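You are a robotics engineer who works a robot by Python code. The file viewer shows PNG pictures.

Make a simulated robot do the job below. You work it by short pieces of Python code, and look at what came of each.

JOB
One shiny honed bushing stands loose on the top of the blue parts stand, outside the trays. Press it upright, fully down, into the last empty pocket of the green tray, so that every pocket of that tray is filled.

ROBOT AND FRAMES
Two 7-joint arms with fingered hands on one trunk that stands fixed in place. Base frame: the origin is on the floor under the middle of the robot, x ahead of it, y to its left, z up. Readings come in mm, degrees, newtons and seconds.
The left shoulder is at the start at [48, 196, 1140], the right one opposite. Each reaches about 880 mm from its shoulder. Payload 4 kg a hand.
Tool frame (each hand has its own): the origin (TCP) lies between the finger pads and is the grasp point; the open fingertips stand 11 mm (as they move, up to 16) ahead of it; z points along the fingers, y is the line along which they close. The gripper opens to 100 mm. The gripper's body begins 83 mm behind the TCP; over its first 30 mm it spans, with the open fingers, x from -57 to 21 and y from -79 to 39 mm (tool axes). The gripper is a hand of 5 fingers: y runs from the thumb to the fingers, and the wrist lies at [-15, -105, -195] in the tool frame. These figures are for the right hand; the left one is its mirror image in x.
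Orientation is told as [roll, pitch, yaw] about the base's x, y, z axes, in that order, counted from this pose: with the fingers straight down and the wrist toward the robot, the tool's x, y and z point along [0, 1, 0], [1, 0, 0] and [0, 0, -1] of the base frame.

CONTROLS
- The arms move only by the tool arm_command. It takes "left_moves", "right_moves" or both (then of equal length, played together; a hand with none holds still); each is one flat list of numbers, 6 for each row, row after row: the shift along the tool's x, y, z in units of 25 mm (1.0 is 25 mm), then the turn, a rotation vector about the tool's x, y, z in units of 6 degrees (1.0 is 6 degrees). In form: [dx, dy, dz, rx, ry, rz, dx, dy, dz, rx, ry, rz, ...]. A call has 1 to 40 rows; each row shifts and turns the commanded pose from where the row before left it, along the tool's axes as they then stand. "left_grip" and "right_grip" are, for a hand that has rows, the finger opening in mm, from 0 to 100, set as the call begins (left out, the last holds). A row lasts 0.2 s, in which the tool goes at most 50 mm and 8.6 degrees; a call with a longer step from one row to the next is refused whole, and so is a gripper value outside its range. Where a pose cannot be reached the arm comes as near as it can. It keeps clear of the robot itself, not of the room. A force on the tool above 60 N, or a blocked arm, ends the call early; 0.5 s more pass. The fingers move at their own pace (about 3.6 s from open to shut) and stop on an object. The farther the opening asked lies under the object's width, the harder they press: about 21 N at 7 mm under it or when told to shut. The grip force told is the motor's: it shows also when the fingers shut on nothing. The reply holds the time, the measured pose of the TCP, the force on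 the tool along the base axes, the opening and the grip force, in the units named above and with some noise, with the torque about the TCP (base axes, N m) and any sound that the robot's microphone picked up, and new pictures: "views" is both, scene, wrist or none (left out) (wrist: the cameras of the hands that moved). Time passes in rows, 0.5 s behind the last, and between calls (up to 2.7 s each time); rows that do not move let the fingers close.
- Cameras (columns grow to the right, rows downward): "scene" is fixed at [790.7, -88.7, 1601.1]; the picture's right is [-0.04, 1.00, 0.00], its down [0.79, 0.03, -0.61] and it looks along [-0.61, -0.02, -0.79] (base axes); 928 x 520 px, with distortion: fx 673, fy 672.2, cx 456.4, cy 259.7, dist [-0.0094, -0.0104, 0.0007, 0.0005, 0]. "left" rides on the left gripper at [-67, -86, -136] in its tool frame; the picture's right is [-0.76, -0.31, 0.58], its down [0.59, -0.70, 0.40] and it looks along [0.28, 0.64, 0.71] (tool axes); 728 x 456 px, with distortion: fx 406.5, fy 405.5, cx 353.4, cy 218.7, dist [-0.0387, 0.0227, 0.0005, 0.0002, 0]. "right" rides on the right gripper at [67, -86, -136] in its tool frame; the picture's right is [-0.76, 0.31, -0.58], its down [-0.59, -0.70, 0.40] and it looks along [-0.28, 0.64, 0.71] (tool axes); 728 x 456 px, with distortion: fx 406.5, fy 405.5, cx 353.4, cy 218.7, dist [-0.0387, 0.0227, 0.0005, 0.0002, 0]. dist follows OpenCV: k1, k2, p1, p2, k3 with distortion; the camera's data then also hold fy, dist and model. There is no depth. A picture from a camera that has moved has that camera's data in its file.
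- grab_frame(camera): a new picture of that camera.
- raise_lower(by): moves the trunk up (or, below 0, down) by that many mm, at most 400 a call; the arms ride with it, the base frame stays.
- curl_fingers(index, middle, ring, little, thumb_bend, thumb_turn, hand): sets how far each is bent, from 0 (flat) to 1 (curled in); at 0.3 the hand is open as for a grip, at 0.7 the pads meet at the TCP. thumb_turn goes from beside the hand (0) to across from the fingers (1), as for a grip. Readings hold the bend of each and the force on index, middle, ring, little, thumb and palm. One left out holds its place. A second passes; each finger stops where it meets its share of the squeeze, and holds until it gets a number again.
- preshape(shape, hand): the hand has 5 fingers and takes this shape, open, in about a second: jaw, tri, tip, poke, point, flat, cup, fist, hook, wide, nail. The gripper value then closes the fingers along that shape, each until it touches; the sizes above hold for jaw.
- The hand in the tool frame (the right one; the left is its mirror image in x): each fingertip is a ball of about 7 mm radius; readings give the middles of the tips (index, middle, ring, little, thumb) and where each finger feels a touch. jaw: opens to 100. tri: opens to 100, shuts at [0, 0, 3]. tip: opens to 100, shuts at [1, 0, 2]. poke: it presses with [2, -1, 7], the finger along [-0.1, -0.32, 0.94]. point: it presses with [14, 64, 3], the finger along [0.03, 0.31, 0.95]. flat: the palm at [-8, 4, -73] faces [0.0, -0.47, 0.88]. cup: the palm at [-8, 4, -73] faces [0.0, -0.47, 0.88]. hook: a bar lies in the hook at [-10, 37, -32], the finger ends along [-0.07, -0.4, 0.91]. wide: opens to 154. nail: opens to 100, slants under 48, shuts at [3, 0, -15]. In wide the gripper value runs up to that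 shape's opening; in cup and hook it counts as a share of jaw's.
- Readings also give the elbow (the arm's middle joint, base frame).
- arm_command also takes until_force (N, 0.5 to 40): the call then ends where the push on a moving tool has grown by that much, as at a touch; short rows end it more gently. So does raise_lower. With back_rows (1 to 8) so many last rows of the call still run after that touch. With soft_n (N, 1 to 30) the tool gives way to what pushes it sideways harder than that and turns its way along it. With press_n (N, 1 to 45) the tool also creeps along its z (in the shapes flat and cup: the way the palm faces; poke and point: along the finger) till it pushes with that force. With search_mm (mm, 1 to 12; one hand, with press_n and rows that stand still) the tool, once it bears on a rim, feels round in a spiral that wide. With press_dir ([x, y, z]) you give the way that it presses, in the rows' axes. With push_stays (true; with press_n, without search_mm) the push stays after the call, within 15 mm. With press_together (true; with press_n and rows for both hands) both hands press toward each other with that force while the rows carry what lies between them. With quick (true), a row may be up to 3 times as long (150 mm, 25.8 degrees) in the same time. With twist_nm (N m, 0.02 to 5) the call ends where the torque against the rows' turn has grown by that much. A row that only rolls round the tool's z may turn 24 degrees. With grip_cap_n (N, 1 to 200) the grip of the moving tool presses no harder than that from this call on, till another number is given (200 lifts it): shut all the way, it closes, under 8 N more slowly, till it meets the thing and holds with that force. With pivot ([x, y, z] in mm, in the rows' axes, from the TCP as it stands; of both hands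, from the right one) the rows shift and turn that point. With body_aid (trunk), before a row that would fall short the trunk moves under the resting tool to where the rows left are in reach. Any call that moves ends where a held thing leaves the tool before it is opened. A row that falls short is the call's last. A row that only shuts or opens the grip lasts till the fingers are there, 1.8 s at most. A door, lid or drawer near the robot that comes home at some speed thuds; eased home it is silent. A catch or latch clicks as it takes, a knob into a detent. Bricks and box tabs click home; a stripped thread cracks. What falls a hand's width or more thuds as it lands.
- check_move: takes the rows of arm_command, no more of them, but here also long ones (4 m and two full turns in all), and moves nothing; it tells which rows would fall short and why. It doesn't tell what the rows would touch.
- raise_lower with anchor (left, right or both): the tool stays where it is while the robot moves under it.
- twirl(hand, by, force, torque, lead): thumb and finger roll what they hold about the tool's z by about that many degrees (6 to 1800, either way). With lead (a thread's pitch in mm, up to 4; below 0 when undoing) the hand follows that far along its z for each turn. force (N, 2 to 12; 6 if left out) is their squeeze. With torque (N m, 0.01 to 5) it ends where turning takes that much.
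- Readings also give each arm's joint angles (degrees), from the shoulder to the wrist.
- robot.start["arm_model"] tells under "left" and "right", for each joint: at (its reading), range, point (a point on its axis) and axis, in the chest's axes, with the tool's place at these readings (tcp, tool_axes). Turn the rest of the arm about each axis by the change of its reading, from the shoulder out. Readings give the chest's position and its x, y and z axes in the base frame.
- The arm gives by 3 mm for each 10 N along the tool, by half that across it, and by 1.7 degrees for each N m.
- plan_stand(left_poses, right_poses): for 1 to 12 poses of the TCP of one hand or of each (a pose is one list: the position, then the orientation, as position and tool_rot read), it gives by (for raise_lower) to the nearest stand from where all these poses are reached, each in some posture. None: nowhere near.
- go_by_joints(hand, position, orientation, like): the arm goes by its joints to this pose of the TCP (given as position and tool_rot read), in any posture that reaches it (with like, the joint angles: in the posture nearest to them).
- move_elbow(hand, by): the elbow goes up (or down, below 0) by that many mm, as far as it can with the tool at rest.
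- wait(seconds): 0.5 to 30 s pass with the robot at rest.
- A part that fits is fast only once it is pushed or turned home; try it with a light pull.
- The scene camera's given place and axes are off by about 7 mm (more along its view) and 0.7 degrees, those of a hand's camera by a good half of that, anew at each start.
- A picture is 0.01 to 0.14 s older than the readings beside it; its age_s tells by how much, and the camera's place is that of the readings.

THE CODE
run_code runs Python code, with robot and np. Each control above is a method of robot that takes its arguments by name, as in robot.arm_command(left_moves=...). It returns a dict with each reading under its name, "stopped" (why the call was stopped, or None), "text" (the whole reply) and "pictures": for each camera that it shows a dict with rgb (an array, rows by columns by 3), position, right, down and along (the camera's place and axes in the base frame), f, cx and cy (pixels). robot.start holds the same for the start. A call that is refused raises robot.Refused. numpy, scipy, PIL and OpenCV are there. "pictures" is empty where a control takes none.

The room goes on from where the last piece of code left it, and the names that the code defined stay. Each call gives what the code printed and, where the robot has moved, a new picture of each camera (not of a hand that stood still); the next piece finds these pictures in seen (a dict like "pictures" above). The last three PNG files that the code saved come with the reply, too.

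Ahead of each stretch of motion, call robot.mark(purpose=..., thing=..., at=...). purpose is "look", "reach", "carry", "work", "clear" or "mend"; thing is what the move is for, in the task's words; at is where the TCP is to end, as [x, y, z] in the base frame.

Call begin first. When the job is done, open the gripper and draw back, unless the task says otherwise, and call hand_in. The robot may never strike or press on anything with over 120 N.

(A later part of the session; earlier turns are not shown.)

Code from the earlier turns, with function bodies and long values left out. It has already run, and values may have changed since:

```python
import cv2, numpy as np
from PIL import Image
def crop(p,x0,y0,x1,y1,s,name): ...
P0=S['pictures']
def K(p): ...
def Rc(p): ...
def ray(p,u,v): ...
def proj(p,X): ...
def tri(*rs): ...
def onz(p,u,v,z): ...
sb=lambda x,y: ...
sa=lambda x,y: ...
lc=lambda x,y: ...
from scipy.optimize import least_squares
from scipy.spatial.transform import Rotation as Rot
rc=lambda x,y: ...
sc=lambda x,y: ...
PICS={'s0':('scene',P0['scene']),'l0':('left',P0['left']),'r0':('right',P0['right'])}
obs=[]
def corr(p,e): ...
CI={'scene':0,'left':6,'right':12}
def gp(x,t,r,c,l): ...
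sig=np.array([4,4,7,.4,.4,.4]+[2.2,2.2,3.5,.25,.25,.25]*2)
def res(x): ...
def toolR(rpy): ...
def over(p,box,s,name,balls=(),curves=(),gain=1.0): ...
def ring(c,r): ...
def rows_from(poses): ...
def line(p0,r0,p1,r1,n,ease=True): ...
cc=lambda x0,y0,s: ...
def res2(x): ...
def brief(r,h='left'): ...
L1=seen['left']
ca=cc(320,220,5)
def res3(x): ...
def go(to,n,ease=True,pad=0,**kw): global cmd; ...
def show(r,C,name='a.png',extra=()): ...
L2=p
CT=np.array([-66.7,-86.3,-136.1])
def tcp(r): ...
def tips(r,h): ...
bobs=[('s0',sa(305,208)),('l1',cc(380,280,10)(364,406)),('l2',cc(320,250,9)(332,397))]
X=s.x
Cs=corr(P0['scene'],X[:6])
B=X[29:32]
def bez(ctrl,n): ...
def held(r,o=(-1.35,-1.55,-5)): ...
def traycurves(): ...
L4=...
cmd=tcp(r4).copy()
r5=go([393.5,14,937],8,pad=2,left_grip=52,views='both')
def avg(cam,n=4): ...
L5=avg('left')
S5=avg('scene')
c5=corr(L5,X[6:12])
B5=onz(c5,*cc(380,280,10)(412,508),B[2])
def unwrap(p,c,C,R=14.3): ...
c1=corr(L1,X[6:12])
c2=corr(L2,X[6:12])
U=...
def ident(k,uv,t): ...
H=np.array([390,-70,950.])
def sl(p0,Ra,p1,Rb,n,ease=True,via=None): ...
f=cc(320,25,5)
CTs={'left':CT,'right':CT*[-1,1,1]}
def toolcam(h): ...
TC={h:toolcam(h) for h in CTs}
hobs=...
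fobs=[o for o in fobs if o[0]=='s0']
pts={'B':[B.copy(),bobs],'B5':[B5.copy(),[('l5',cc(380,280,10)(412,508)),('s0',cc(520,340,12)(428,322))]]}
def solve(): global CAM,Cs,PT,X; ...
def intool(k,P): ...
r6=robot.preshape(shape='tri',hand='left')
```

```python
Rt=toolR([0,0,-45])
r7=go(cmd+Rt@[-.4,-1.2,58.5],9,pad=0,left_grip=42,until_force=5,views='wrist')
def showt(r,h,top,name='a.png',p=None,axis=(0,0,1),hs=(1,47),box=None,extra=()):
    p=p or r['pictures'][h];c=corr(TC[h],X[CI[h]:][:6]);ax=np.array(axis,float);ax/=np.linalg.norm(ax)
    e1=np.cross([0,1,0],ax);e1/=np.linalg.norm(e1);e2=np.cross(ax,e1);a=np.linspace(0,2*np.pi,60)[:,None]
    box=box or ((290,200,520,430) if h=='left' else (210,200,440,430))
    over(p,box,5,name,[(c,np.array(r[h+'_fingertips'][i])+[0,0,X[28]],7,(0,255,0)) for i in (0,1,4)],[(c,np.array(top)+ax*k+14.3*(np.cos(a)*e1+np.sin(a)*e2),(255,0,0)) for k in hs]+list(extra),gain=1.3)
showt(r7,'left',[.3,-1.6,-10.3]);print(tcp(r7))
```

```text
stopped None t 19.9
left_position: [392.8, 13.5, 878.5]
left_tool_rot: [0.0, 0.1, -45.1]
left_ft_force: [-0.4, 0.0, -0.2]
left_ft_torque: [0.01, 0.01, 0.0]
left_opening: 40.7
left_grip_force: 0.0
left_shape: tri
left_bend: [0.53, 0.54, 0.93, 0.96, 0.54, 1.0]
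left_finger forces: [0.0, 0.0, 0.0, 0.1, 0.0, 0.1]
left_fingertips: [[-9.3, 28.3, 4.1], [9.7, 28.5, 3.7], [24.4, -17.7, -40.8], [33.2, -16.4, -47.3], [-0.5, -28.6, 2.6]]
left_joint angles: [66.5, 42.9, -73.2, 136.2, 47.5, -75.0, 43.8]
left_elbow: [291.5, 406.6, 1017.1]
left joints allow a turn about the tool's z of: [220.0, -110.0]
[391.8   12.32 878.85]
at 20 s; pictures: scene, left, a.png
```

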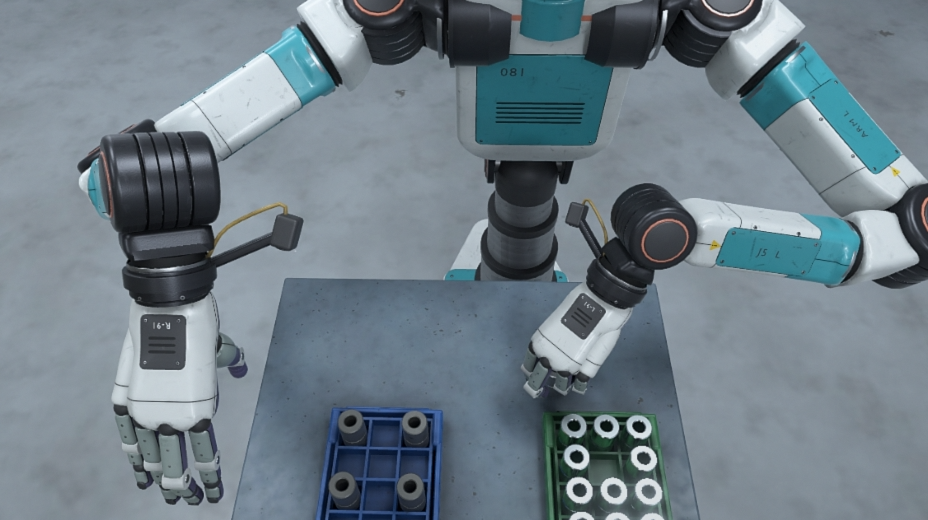

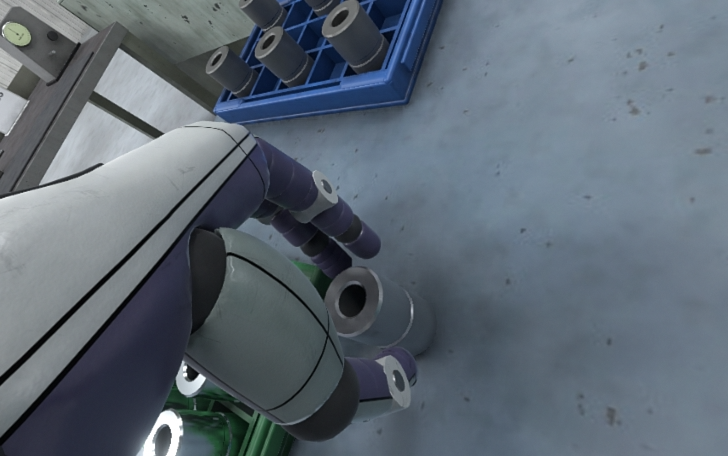

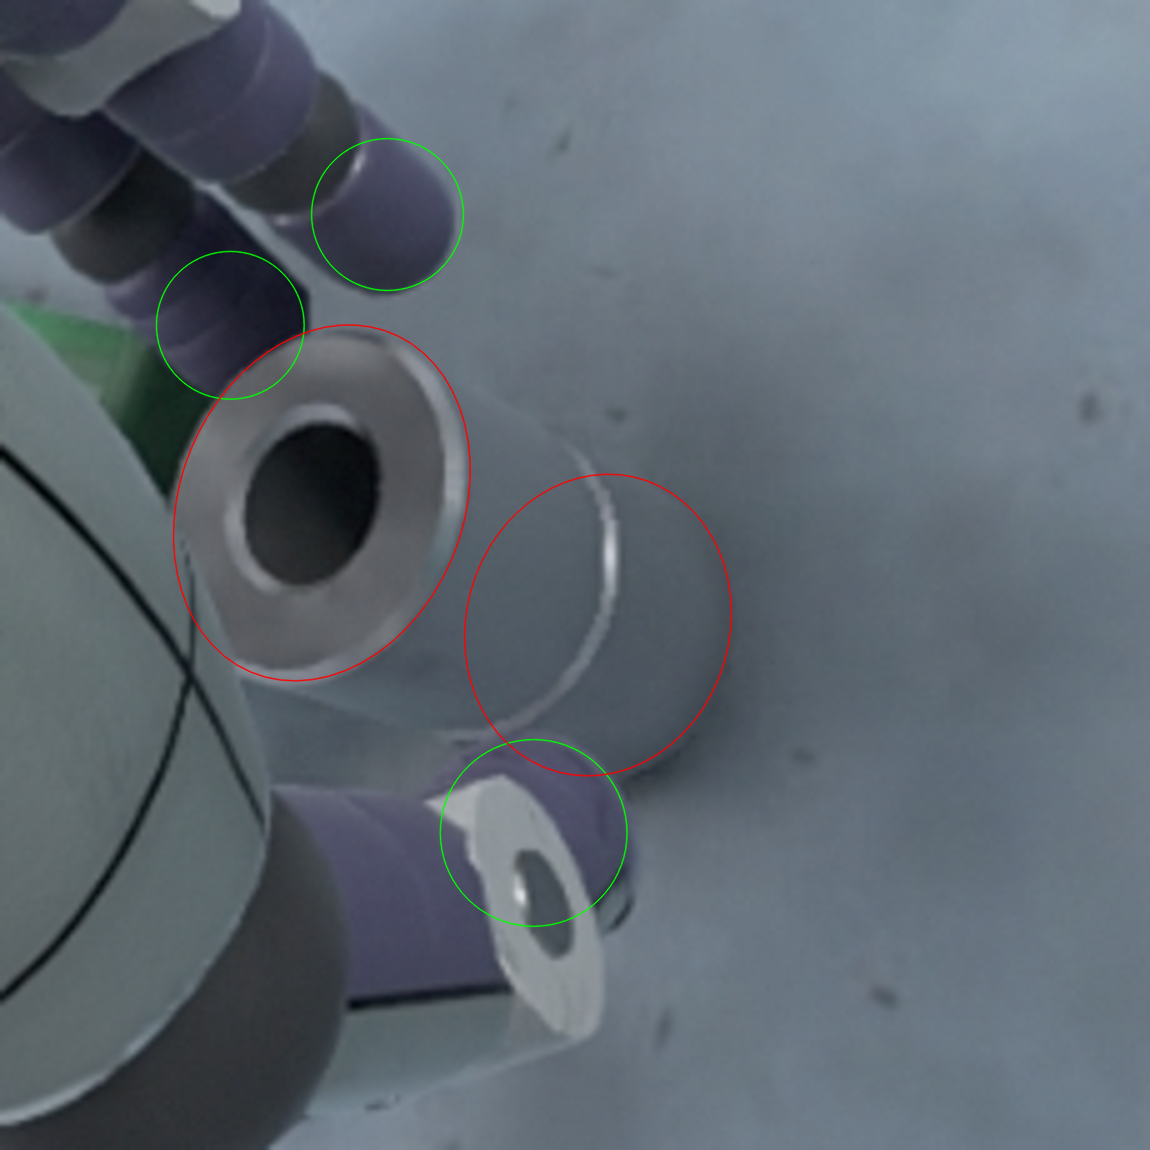

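```python
r8=robot.arm_command(left_moves=[0.]*6*4,left_grip=0,grip_cap_n=12,views='wrist');brief(r8)
showt(r8,'left',[.3,-1.6,-10.3],'a.png')
if r8['left_opening']>15:
    r9=go(cmd+[0,0,6],3,pad=3,views='wrist')
    showt(r9,'left',[.3,-1.6,-10.3],'b.png')
    r10=robot.wait(seconds=5);brief(r10)
    showt(r10,'left',[.3,-1.6,-10.3],'c.png',p=robot.grab_frame(camera='left')['pictures']['left'])
```

```text
stopped None t 22.4
left_position: [391.7, 13.0, 879.2]
left_tool_rot: [0.1, 0.1, -45.1]
left_ft_force: [0.8, -0.5, -0.3]
left_mean force: [-0.02, -0.06, -0.05]
left_ft_torque: [0.03, 0.01, -0.01]
left_opening: 20.3
left_grip_force: 8.2
left_shape: tri
left_bend: [0.63, 0.63, 1.0, 1.0, 0.59, 1.0]
left_finger forces: [4.4, 3.2, 0.1, 0.0, 7.9, 0.1]
left_fingertips: [[-8.9, 16.0, 3.6], [9.0, 15.6, 4.4], [22.6, -20.4, -52.2], [31.8, -17.7, -60.4], [0.0, -22.1, 2.9]]
left_touch: [[-6.7, 10.6, 4.2], [7.0, 11.2, 4.2], -, -, [-0.7, -15.9, 3.4]]
left_joint angles: [66.3, 43.0, -73.2, 136.2, 47.4, -75.0, 43.8]
left_elbow: [288.8, 412.8, 1017.7]
left joints allow a turn about the tool's z of: [220.0, -110.0]
stopped None t 23.9
left_position: [392.8, 12.7, 885.6]
left_tool_rot: [0.1, 0.0, -45.1]
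left_ft_force: [-0.3, -0.2, -2.2]
left_mean force: [0.3, -0.11, -1.77]
left_ft_torque: [0.01, 0.0, 0.01]
left_opening: 20.4
left_grip_force: 12.0
left_shape: tri
left_bend: [0.63, 0.63, 1.0, 1.0, 0.59, 1.0]
left_finger forces: [6.9, 4.8, 0.0, 0.0, 11.2, 0.0]
left_fingertips: [[-7.7, 15.3, 3.9], [9.0, 15.6, 4.4], [22.9, -18.8, -54.1], [32.1, -17.1, -62.8], [0.5, -20.3, 2.5]]
left_touch: [[-5.4, 9.6, 3.7], [7.7, 11.2, 3.9], -, -, [0.2, -16.3, 3.5]]
left_joint angles: [68.2, 43.0, -73.6, 136.5, 48.7, -75.2, 44.4]
left_elbow: [292.9, 408.8, 1022.3]
left joints allow a turn about the tool's z of: [220.0, -110.0]
stopped None t 28.9
left_position: [392.8, 12.6, 885.2]
left_tool_rot: [0.0, 0.0, -45.1]
left_ft_force: [0.3, -0.2, -2.0]
left_mean force: [0.07, -0.09, -2.02]
left_ft_torque: [-0.02, -0.03, -0.02]
left_opening: 19.8
left_grip_force: 11.8
left_shape: tri
left_bend: [0.64, 0.63, 1.0, 1.0, 0.59, 1.0]
left_finger forces: [6.3, 4.4, 0.1, 0.0, 10.9, 0.0]
left_fingertips: [[-8.2, 14.0, 4.2], [9.0, 15.6, 4.4], [22.9, -18.8, -54.1], [32.1, -17.1, -62.8], [1.1, -22.4, 3.3]]
left_touch: [[-6.8, 10.3, 3.8], [6.3, 10.7, 4.6], -, -, [-0.2, -15.8, 2.9]]
left_joint angles: [68.1, 43.0, -73.6, 136.4, 48.6, -75.1, 44.4]
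left_elbow: [291.7, 408.7, 1021.6]
at 29 s; pictures: scene, left, a.png, b.png, c.png
```

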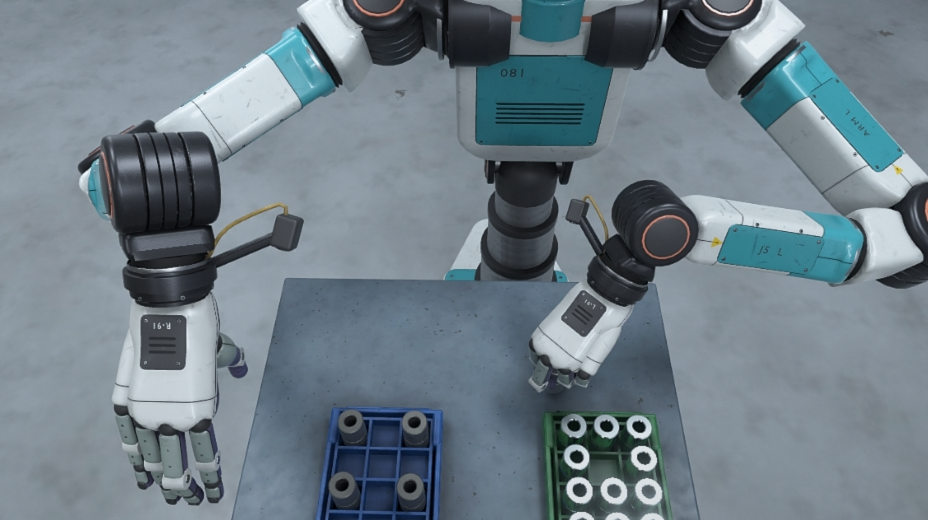

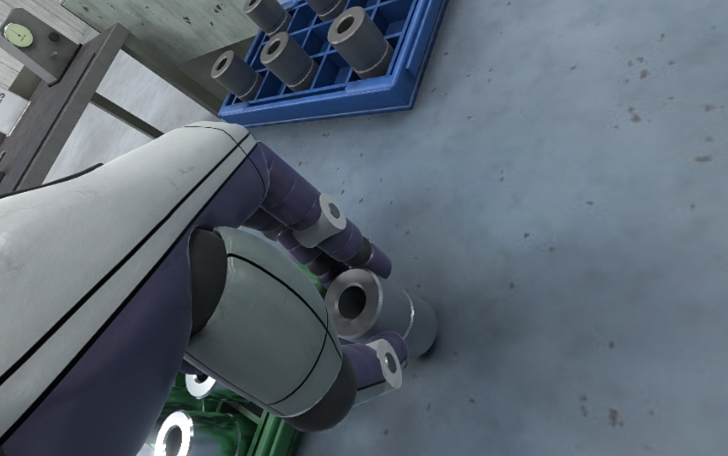

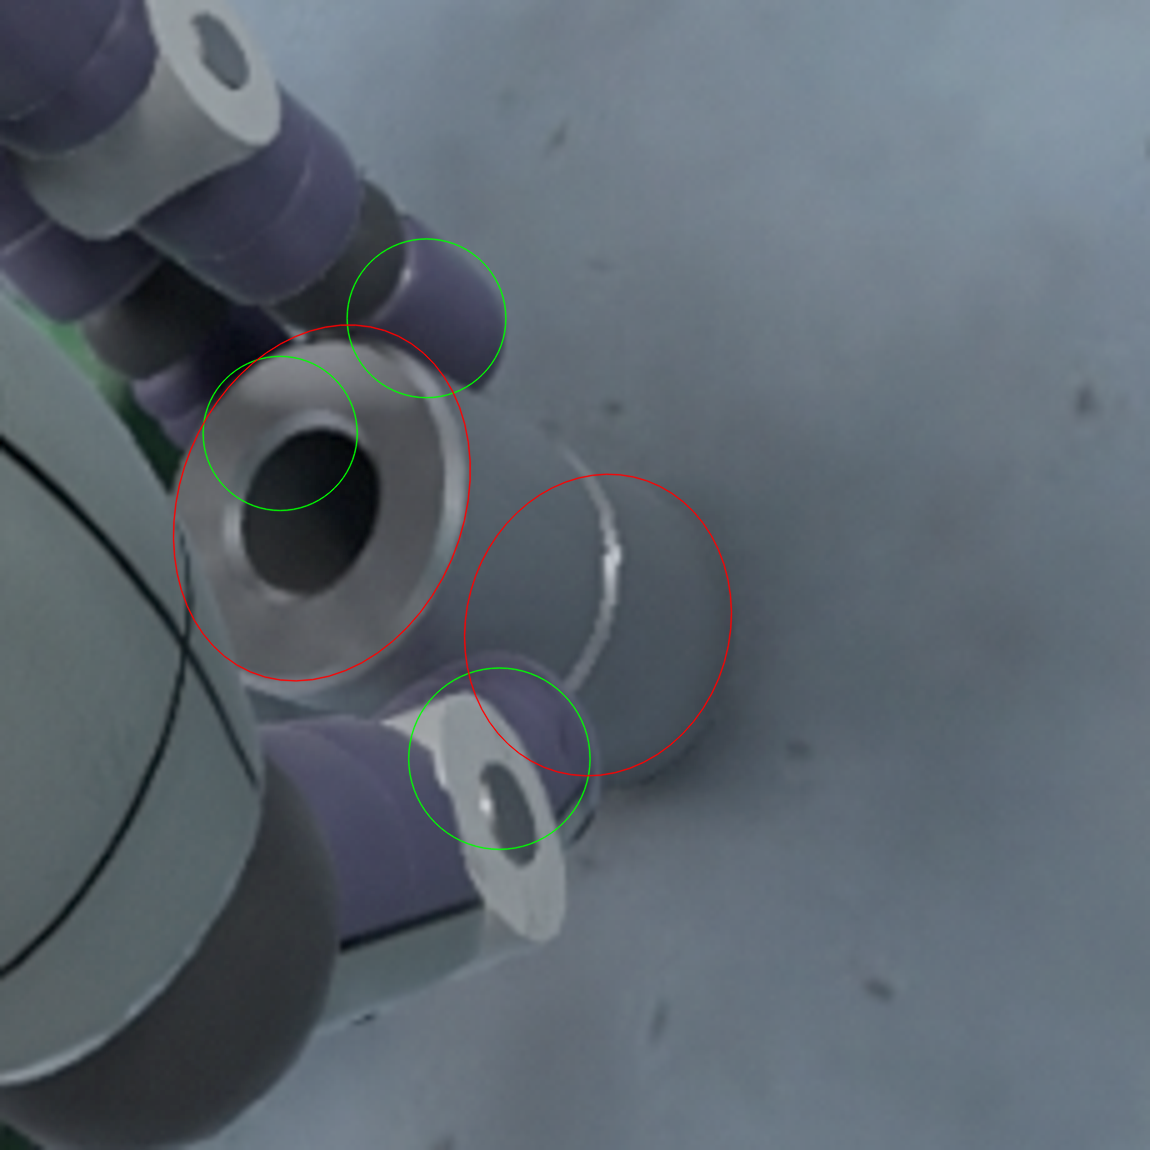

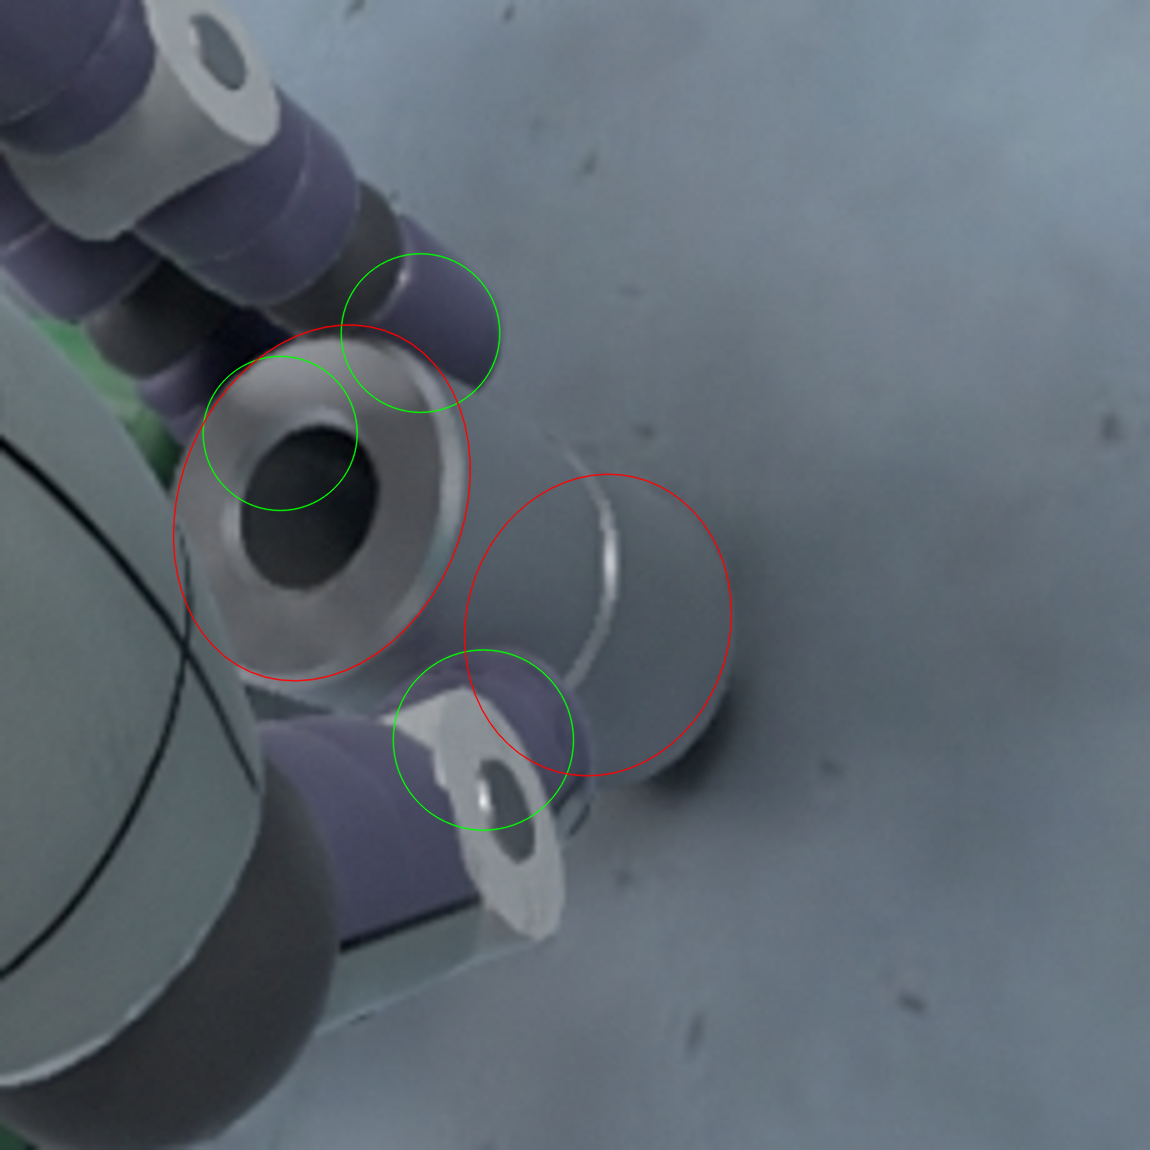

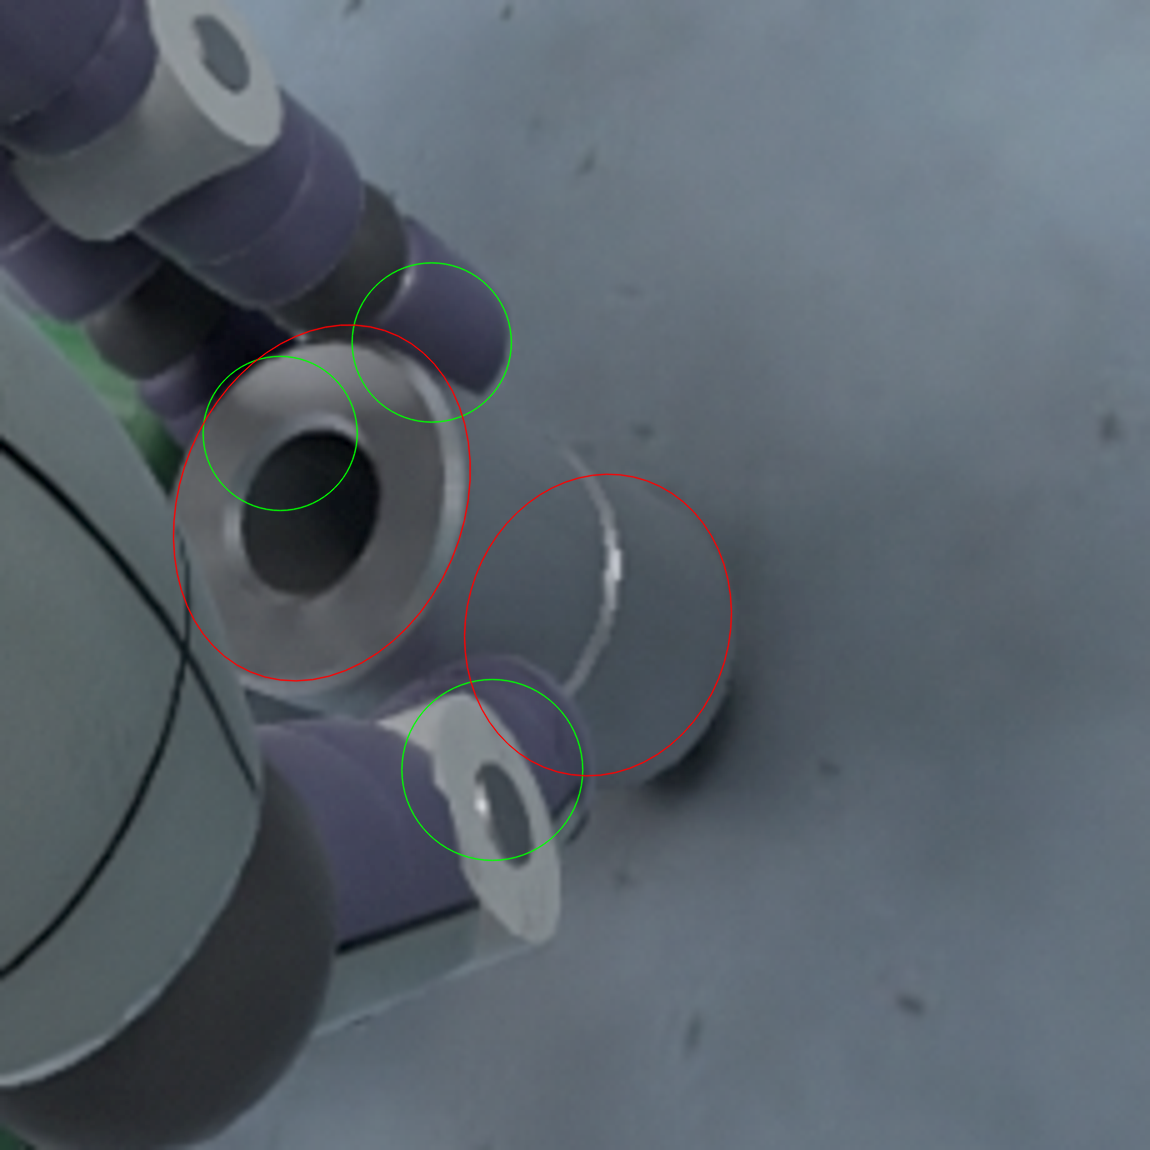

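```python
th=65
RL=toolR([-90,th,0]);RR=toolR([90,th,0])
HL=np.array([380,-50,935.])
E=HL+RL@[.5,-2.2,36.7]
HR=E-RR@[0,-2.3,-4.5]; HR0=HR-RR@[0,0,25]
cr=np.array([548.,-298.3,1056.3])
pl=sl(cmd,toolR([0,0,-45]),HL,RL,24,via=[cmd+[0,0,50],cmd+[-10,-20,62]])
pr=sl(cr,toolR([0,0,0]),HR0,RR,24,via=[HR0+[20,-90,30]])
def hull(h):
    P=[[x,y,z] for x in(-58,-17,24) for y in(-75,-15,45) for z in(-127,-80,-40)]+[[x,y,z] for x in(-18,18) for y in(-40,0,40) for z in(-15,12)]+[[-40,25,-12]]
    P+=[np.array([-15,-105,-195])+70*np.array(d) for d in np.r_[np.eye(3),-np.eye(3)]]+[np.array([67,-86,-136])+25*np.array(d) for d in np.r_[np.eye(3),-np.eye(3)]]
    if h=='left': P+=[[x,y,37] for x in(-14,14) for y in(-16,12)]
    return np.array(P,float)*([-1,1,1] if h=='left' else 1)
def clear(ps,h):
    o=[]
    for p,R in ps:
        W=p+hull(h)@R.T; g=np.full(len(W),842.)
        for yc in(66,-184):
            g[(W[:,0]>433)&(abs(W[:,1]-yc)<72)]=866;g[(W[:,0]>448)&(abs(W[:,1]-yc)<56)]=893
        o.append(int((W[:,2]-g).min()))
    return o
print(clear(pl,'left'),clear(pr,'right'),np.abs(np.linalg.norm(np.reshape(rows_from(pl),(-1,6))[:,3:],axis=1)).max()*6)
print(HR,HR0)
print(robot.check_move(left_moves=rows_from(pl+[pl[-1]]),right_moves=rows_from(pr+[(HR,RR)]))['text'])
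p2=sl(HR,RR,[503,66,950],toolR([0,0,45]),8,False)
print(robot.check_move(right_moves=rows_from(pr[::3]+p2+[(np.array([503,66,895.]),toolR([0,0,45]))]),left_moves=rows_from(pl[::3]+sl(HL,RL,[430,260,1040],toolR([-45,20,0]),5,False)+[(np.array([430,260,1040.]),toolR([-45,20,0]))]*4))['text'])
```

```text
[5, 5, 7, 8, 10, 14, 18, 23, 22, 20, 16, 40, 34, 53, 50, 45, 40, 37, 33, 31, 29, 28, 28, 27, 27] [202, 201, 198, 194, 188, 180, 162, 148, 124, 105, 96, 87, 60, 50, 60, 52, 54, 52, 50, 42, 37, 32, 29, 27, 27] 8.239948699465558
[379.59 -82.2  934.7 ] [ 379.59 -107.2   934.7 ]
every row is in reach
left fingertips at the last pose, as now bent (base frame): [[394.0, -55.0, 926.0], [379.0, -55.0, 916.0], [351.0, 3.0, 943.0], [344.0, 11.0, 937.0], [370.0, -54.0, 954.0]]
right fingertips at the last pose, as now bent (base frame): [[408.0, -82.0, 888.0], [393.0, -78.0, 879.0], [378.0, -82.0, 872.0], [363.0, -103.0, 869.0], [355.0, -79.0, 988.0]]
every row is in reach
left fingertips at the last pose, as now bent (base frame): [[445.0, 250.0, 1038.0], [442.0, 262.0, 1026.0], [419.0, 313.0, 1067.0], [422.0, 325.0, 1066.0], [409.0, 257.0, 1045.0]]
right fingertips at the last pose, as now bent (base frame): [[537.0, 109.0, 896.0], [551.0, 98.0, 892.0], [563.0, 86.0, 896.0], [571.0, 73.0, 917.0], [462.0, 25.0, 893.0]]
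at 29 s; pictures: scene
```

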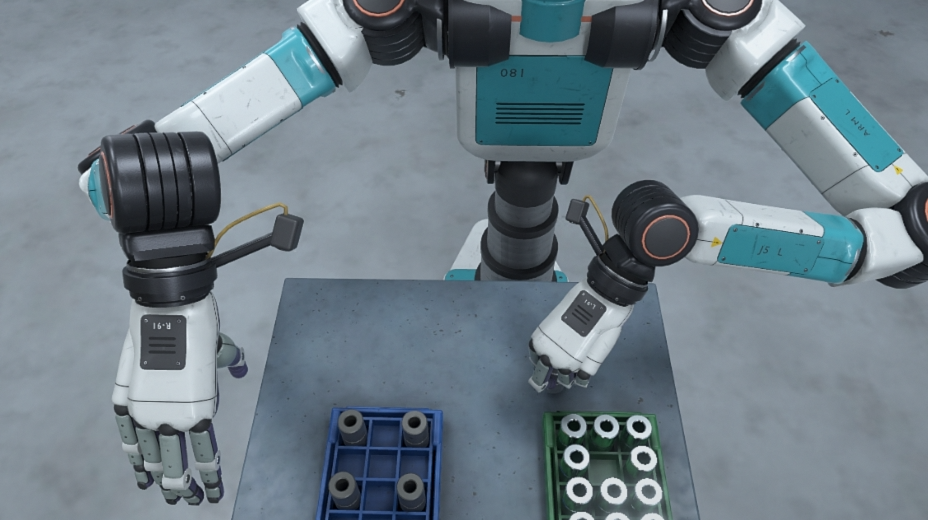

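```python
def brief2(r):
    print('stopped',r['stopped'])
    for l in r['text'].split('\n'):
        if not l.startswith(('chest','trunk')): print(l)
robot.mark(purpose="mend",thing="shiny honed bushing, passed to the right hand to turn it right way up",at=[float(v) for v in HR])
robot.preshape(shape='tri',hand='right')
r11=robot.arm_command(left_moves=rows_from(pl),right_moves=rows_from(pr),right_grip=44,views='both');brief2(r11)
showt(r11,'left',[.3,-2.2,-10.3],'a.png');showt(r11,'right',[0,-2.3,20.5],'b.png')
crop(r11['pictures']['scene'],420,270,570,400,8,'c.png')
```

```text
stopped None
t: 35.6
left_position: [379.3, -51.5, 935.9]
left_tool_rot: [-89.3, 65.0, 0.6]
left_ft_force: [-0.3, 0.0, -2.5]
left_ft_torque: [0.02, 0.02, 0.0]
left_opening: 19.8
left_grip_force: 11.8
left_shape: tri
left_bend: [0.64, 0.63, 1.0, 1.0, 0.59, 1.0]
left_finger forces: [7.3, 5.4, 0.0, 0.0, 10.9, 0.0]
left_fingertips: [[-8.2, 14.0, 4.2], [9.1, 15.0, 4.3], [22.9, -18.8, -54.1], [32.1, -17.1, -62.8], [0.6, -21.8, 3.2]]
left_touch: [[-7.0, 9.3, 4.5], [6.9, 10.5, 4.2], -, -, [0.4, -16.3, 3.1]]
left_joint angles: [36.0, 44.3, -49.0, 136.7, 58.4, -54.9, 147.8]
left_elbow: [201.2, 418.3, 925.2]
right_position: [378.9, -108.8, 936.6]
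right_tool_rot: [89.9, 65.1, 0.2]
right_ft_force: [0.4, -0.6, -0.4]
right_ft_torque: [0.0, -0.01, 0.04]
right_opening: 43.8
right_grip_force: 0.1
right_shape: tri
right_bend: [0.52, 0.52, 0.94, 0.96, 0.52, 1.0]
right_finger forces: [0.0, 0.0, 0.1, 0.0, 0.1, 0.0]
right_fingertips: [[9.0, 28.7, 3.8], [-9.0, 29.2, 3.9], [-23.8, -16.6, -40.5], [-32.3, -15.9, -48.6], [-0.6, -29.6, 2.7]]
right_joint angles: [2.6, 53.6, -3.7, 133.9, 90.3, -62.2, 113.2]
right_elbow: [66.6, -471.2, 933.7]
left joints allow a turn about the tool's z of: [360.0, -120.0]
right joints allow a turn about the tool's z of: [120.0, -260.0]
at 36 s; pictures: scene, right, left, a.png, b.png, c.png
```

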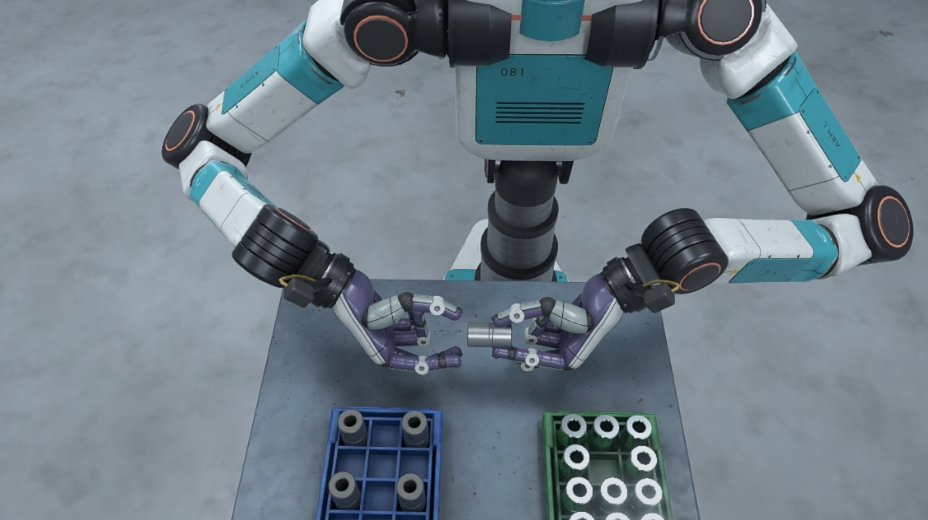

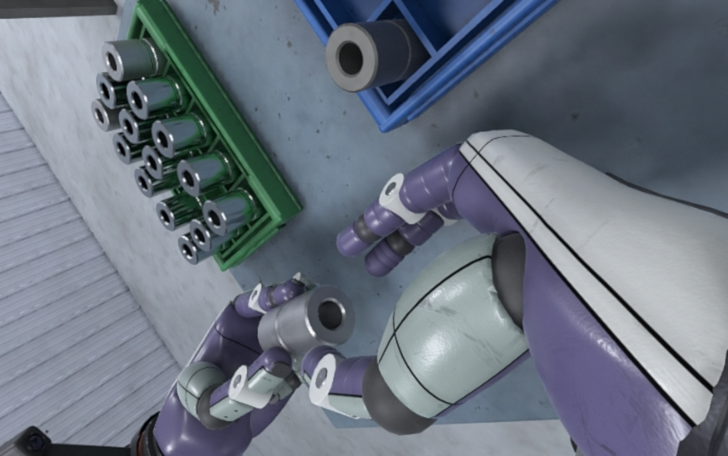

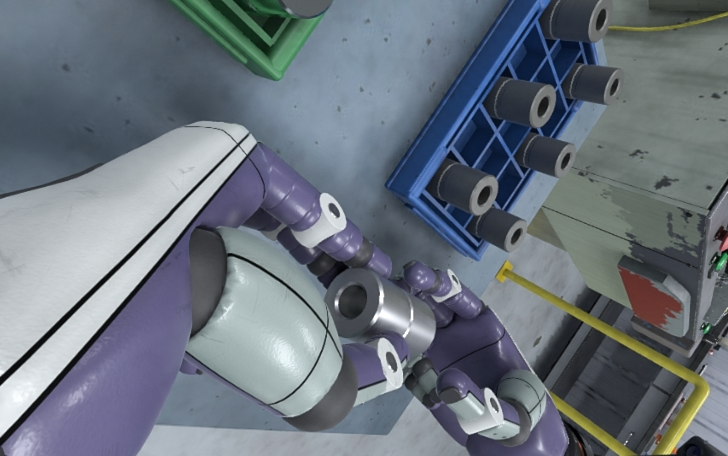

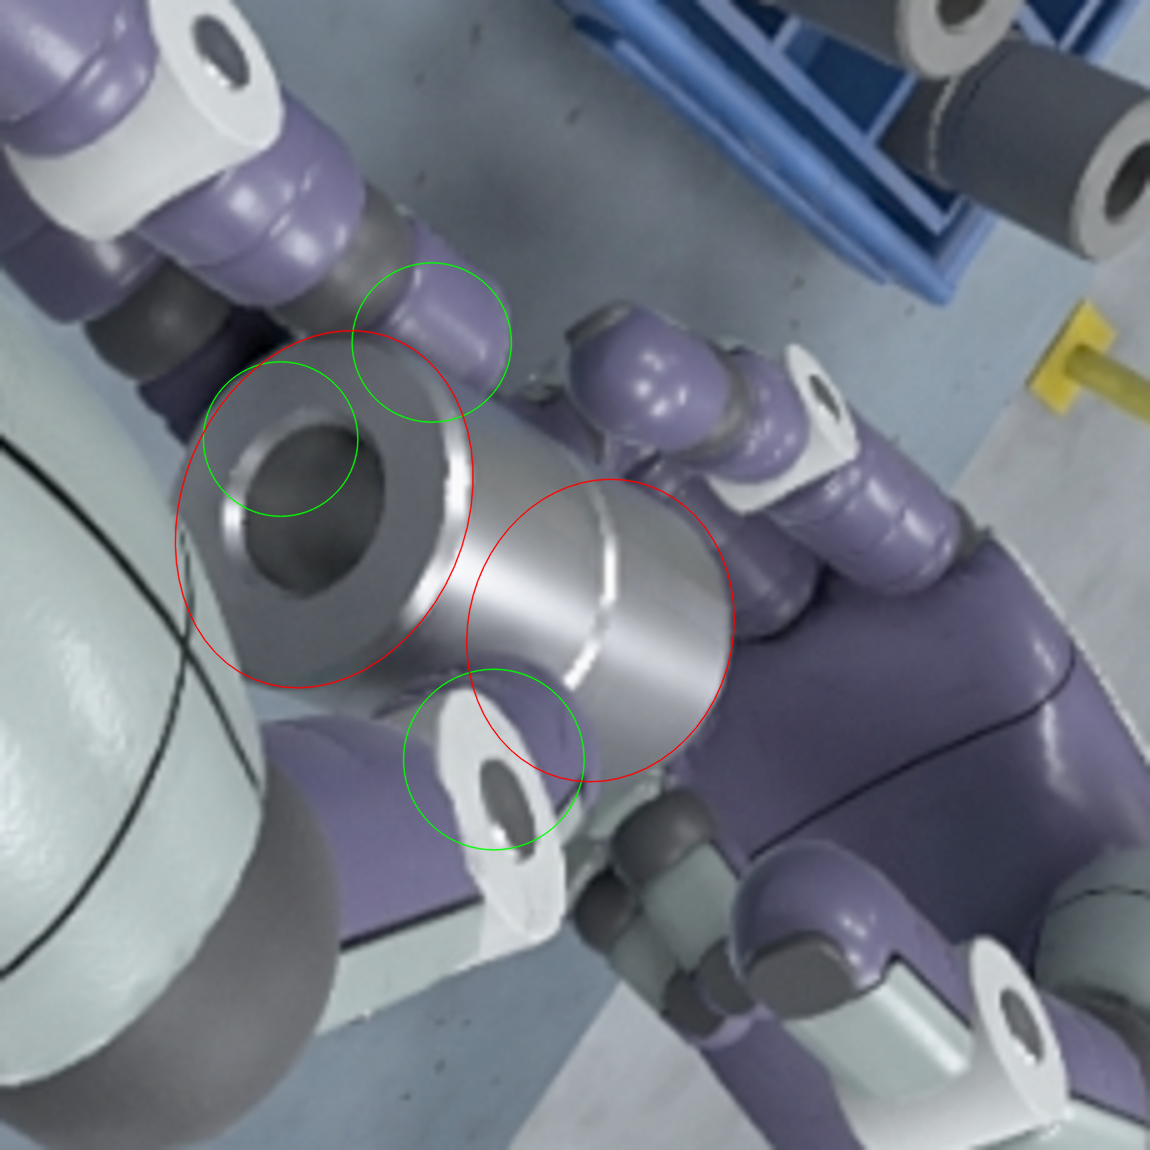

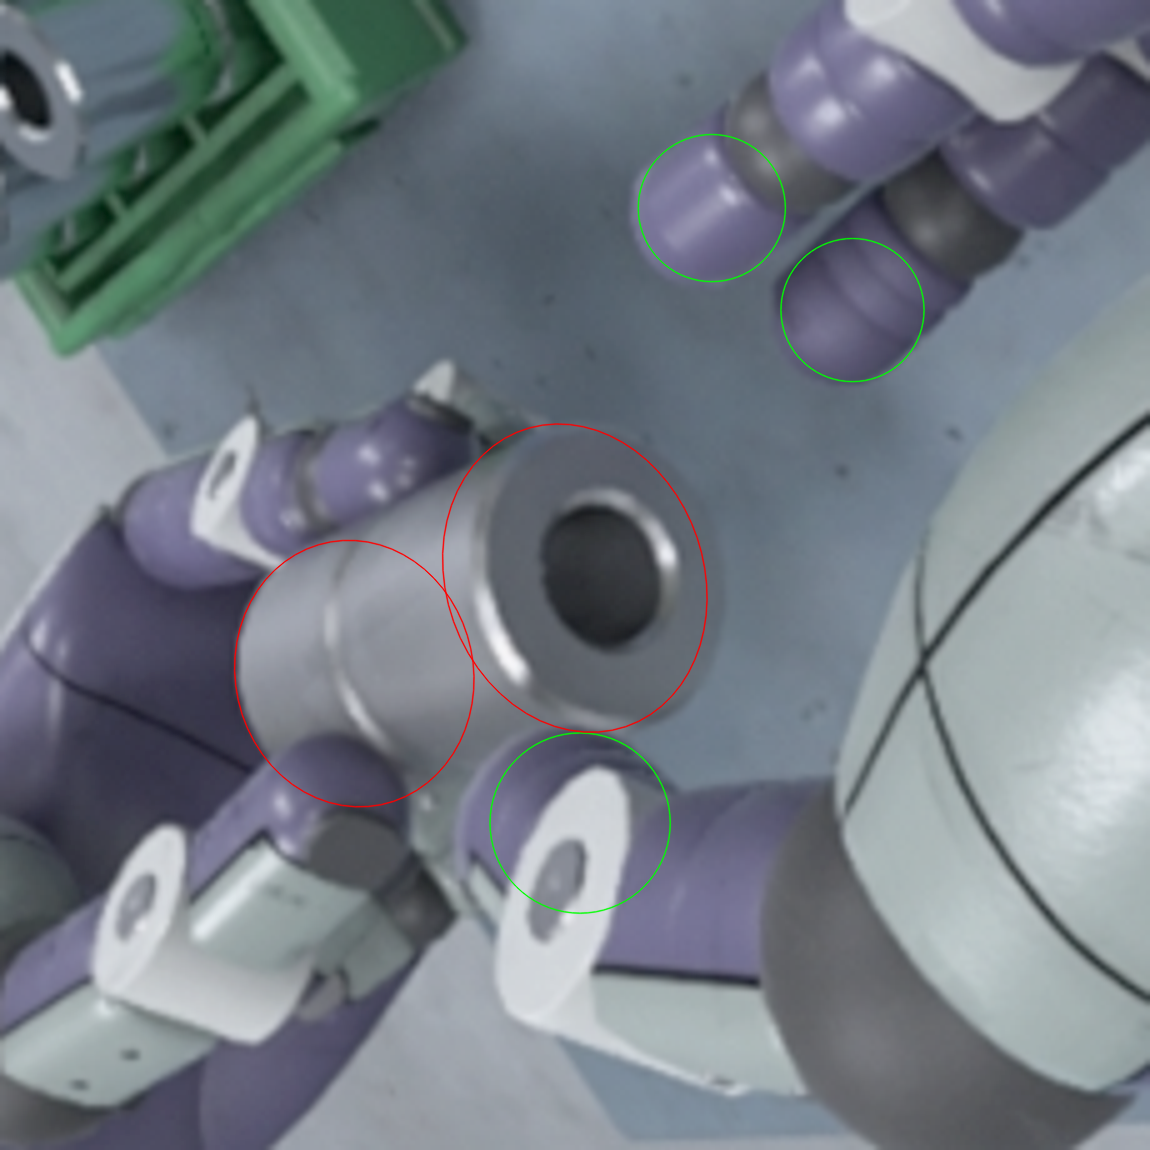

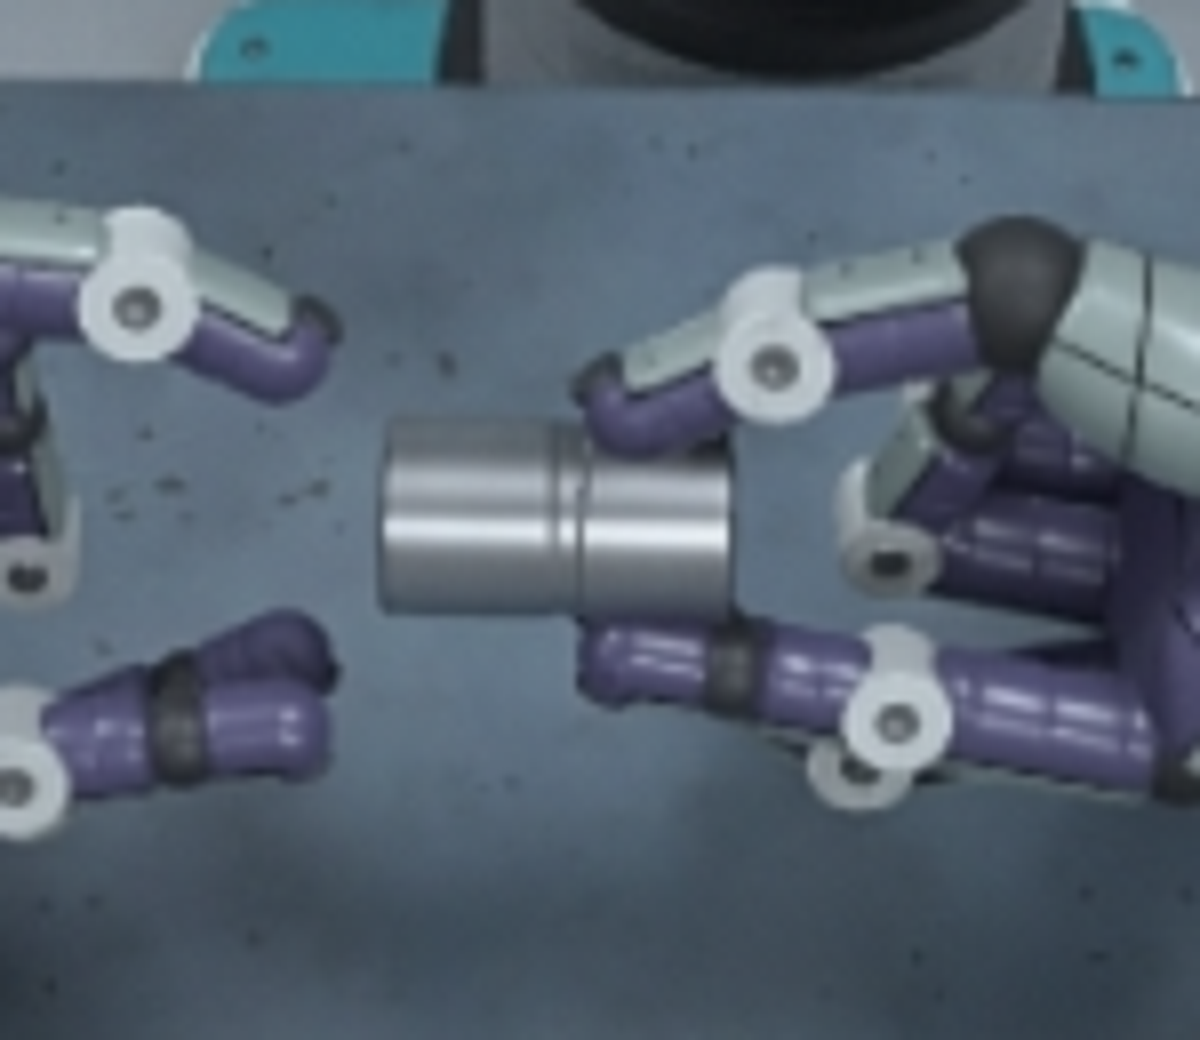

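```python
ctr=corr(TC['right'],X[12:18]);ctl=corr(TC['left'],X[6:12])
e=onz(ctr,*cc(210,200,5)(607,571),18);print('free end in right tool',e)
print('held end in left tool',onz(ctl,*cc(290,200,5)(304,505),-10.3))
def tcph(r,h,R): return r['pictures'][h]['position']-R@CTs[h]
tl=(tcph(r11,'left',RL)+r11['left_position'])/2;tr=(tcph(r11,'right',RR)+r11['right_position'])/2
e2=RR.T@(tl+RL@[.3,-2.3,39.7]-tr);print('by kinematics',e2,tl,tr)
d=(e+e2)/2-[0,-2.3,-4.5];print(d)
R11=r11['pictures']['right'];L11=r11['pictures']['left']
if np.abs(d[:2]).max()<3:
    cr=HR0+RR@d
    r12=robot.arm_command(right_moves=rows_from(sl(HR0,RR,cr,RR,5)),right_grip=38,until_force=4,views='both');brief2(r12)
    showt(r12,'right',[0,-2.3,-4.5],'b.png',hs=(1,49))
    crop(r12['pictures']['scene'],420,270,570,400,8,'c.png')
```

```text
free end in right tool [-0.86 -2.42 18.  ]
held end in left tool [  0.96  -2.24 -10.3 ]
by kinematics [-1.19 -2.05 17.25] [379.56 -51.2  935.65] [ 380.26 -108.15  936.25]
[-1.02  0.06 22.12]
stopped None
t: 37.2
left_position: [379.3, -51.5, 935.8]
left_tool_rot: [-89.3, 65.0, 0.7]
left_ft_force: [-0.1, 0.2, -2.1]
left_ft_torque: [0.01, -0.03, 0.0]
left_opening: 19.8
left_grip_force: 12.3
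left_shape: tri
left_bend: [0.64, 0.63, 1.0, 1.0, 0.59, 1.0]
left_finger forces: [7.3, 5.4, 0.1, 0.0, 10.8, 0.0]
left_fingertips: [[-8.2, 14.0, 4.2], [9.1, 15.0, 4.3], [22.9, -18.8, -54.1], [32.1, -17.1, -62.8], [0.6, -21.8, 3.2]]
left_touch: [[-6.6, 10.2, 3.4], [7.3, 11.7, 4.3], -, -, [-0.2, -15.9, 3.5]]
left_joint angles: [36.0, 44.3, -49.0, 136.7, 58.4, -54.9, 147.8]
left_elbow: [201.2, 418.3, 925.2]
right_position: [378.4, -85.6, 934.3]
right_tool_rot: [90.0, 65.2, 0.4]
right_ft_force: [0.0, 0.3, -0.2]
right_ft_torque: [-0.03, 0.03, -0.01]
right_opening: 38.4
right_grip_force: 0.0
right_shape: tri
right_bend: [0.55, 0.55, 0.94, 0.96, 0.54, 1.0]
right_finger forces: [0.0, 0.0, 0.0, 0.0, 0.1, 0.1]
right_fingertips: [[9.3, 25.6, 3.7], [-9.1, 25.8, 3.7], [-23.8, -16.6, -40.5], [-32.3, -15.9, -48.6], [-0.2, -27.1, 2.5]]
right_joint angles: [5.9, 51.5, -8.4, 135.2, 85.6, -62.1, 117.2]
right_elbow: [75.3, -462.2, 921.9]
right joints allow a turn about the tool's z of: [120.0, -260.0]
at 37 s; pictures: scene, right, b.png, c.png
```

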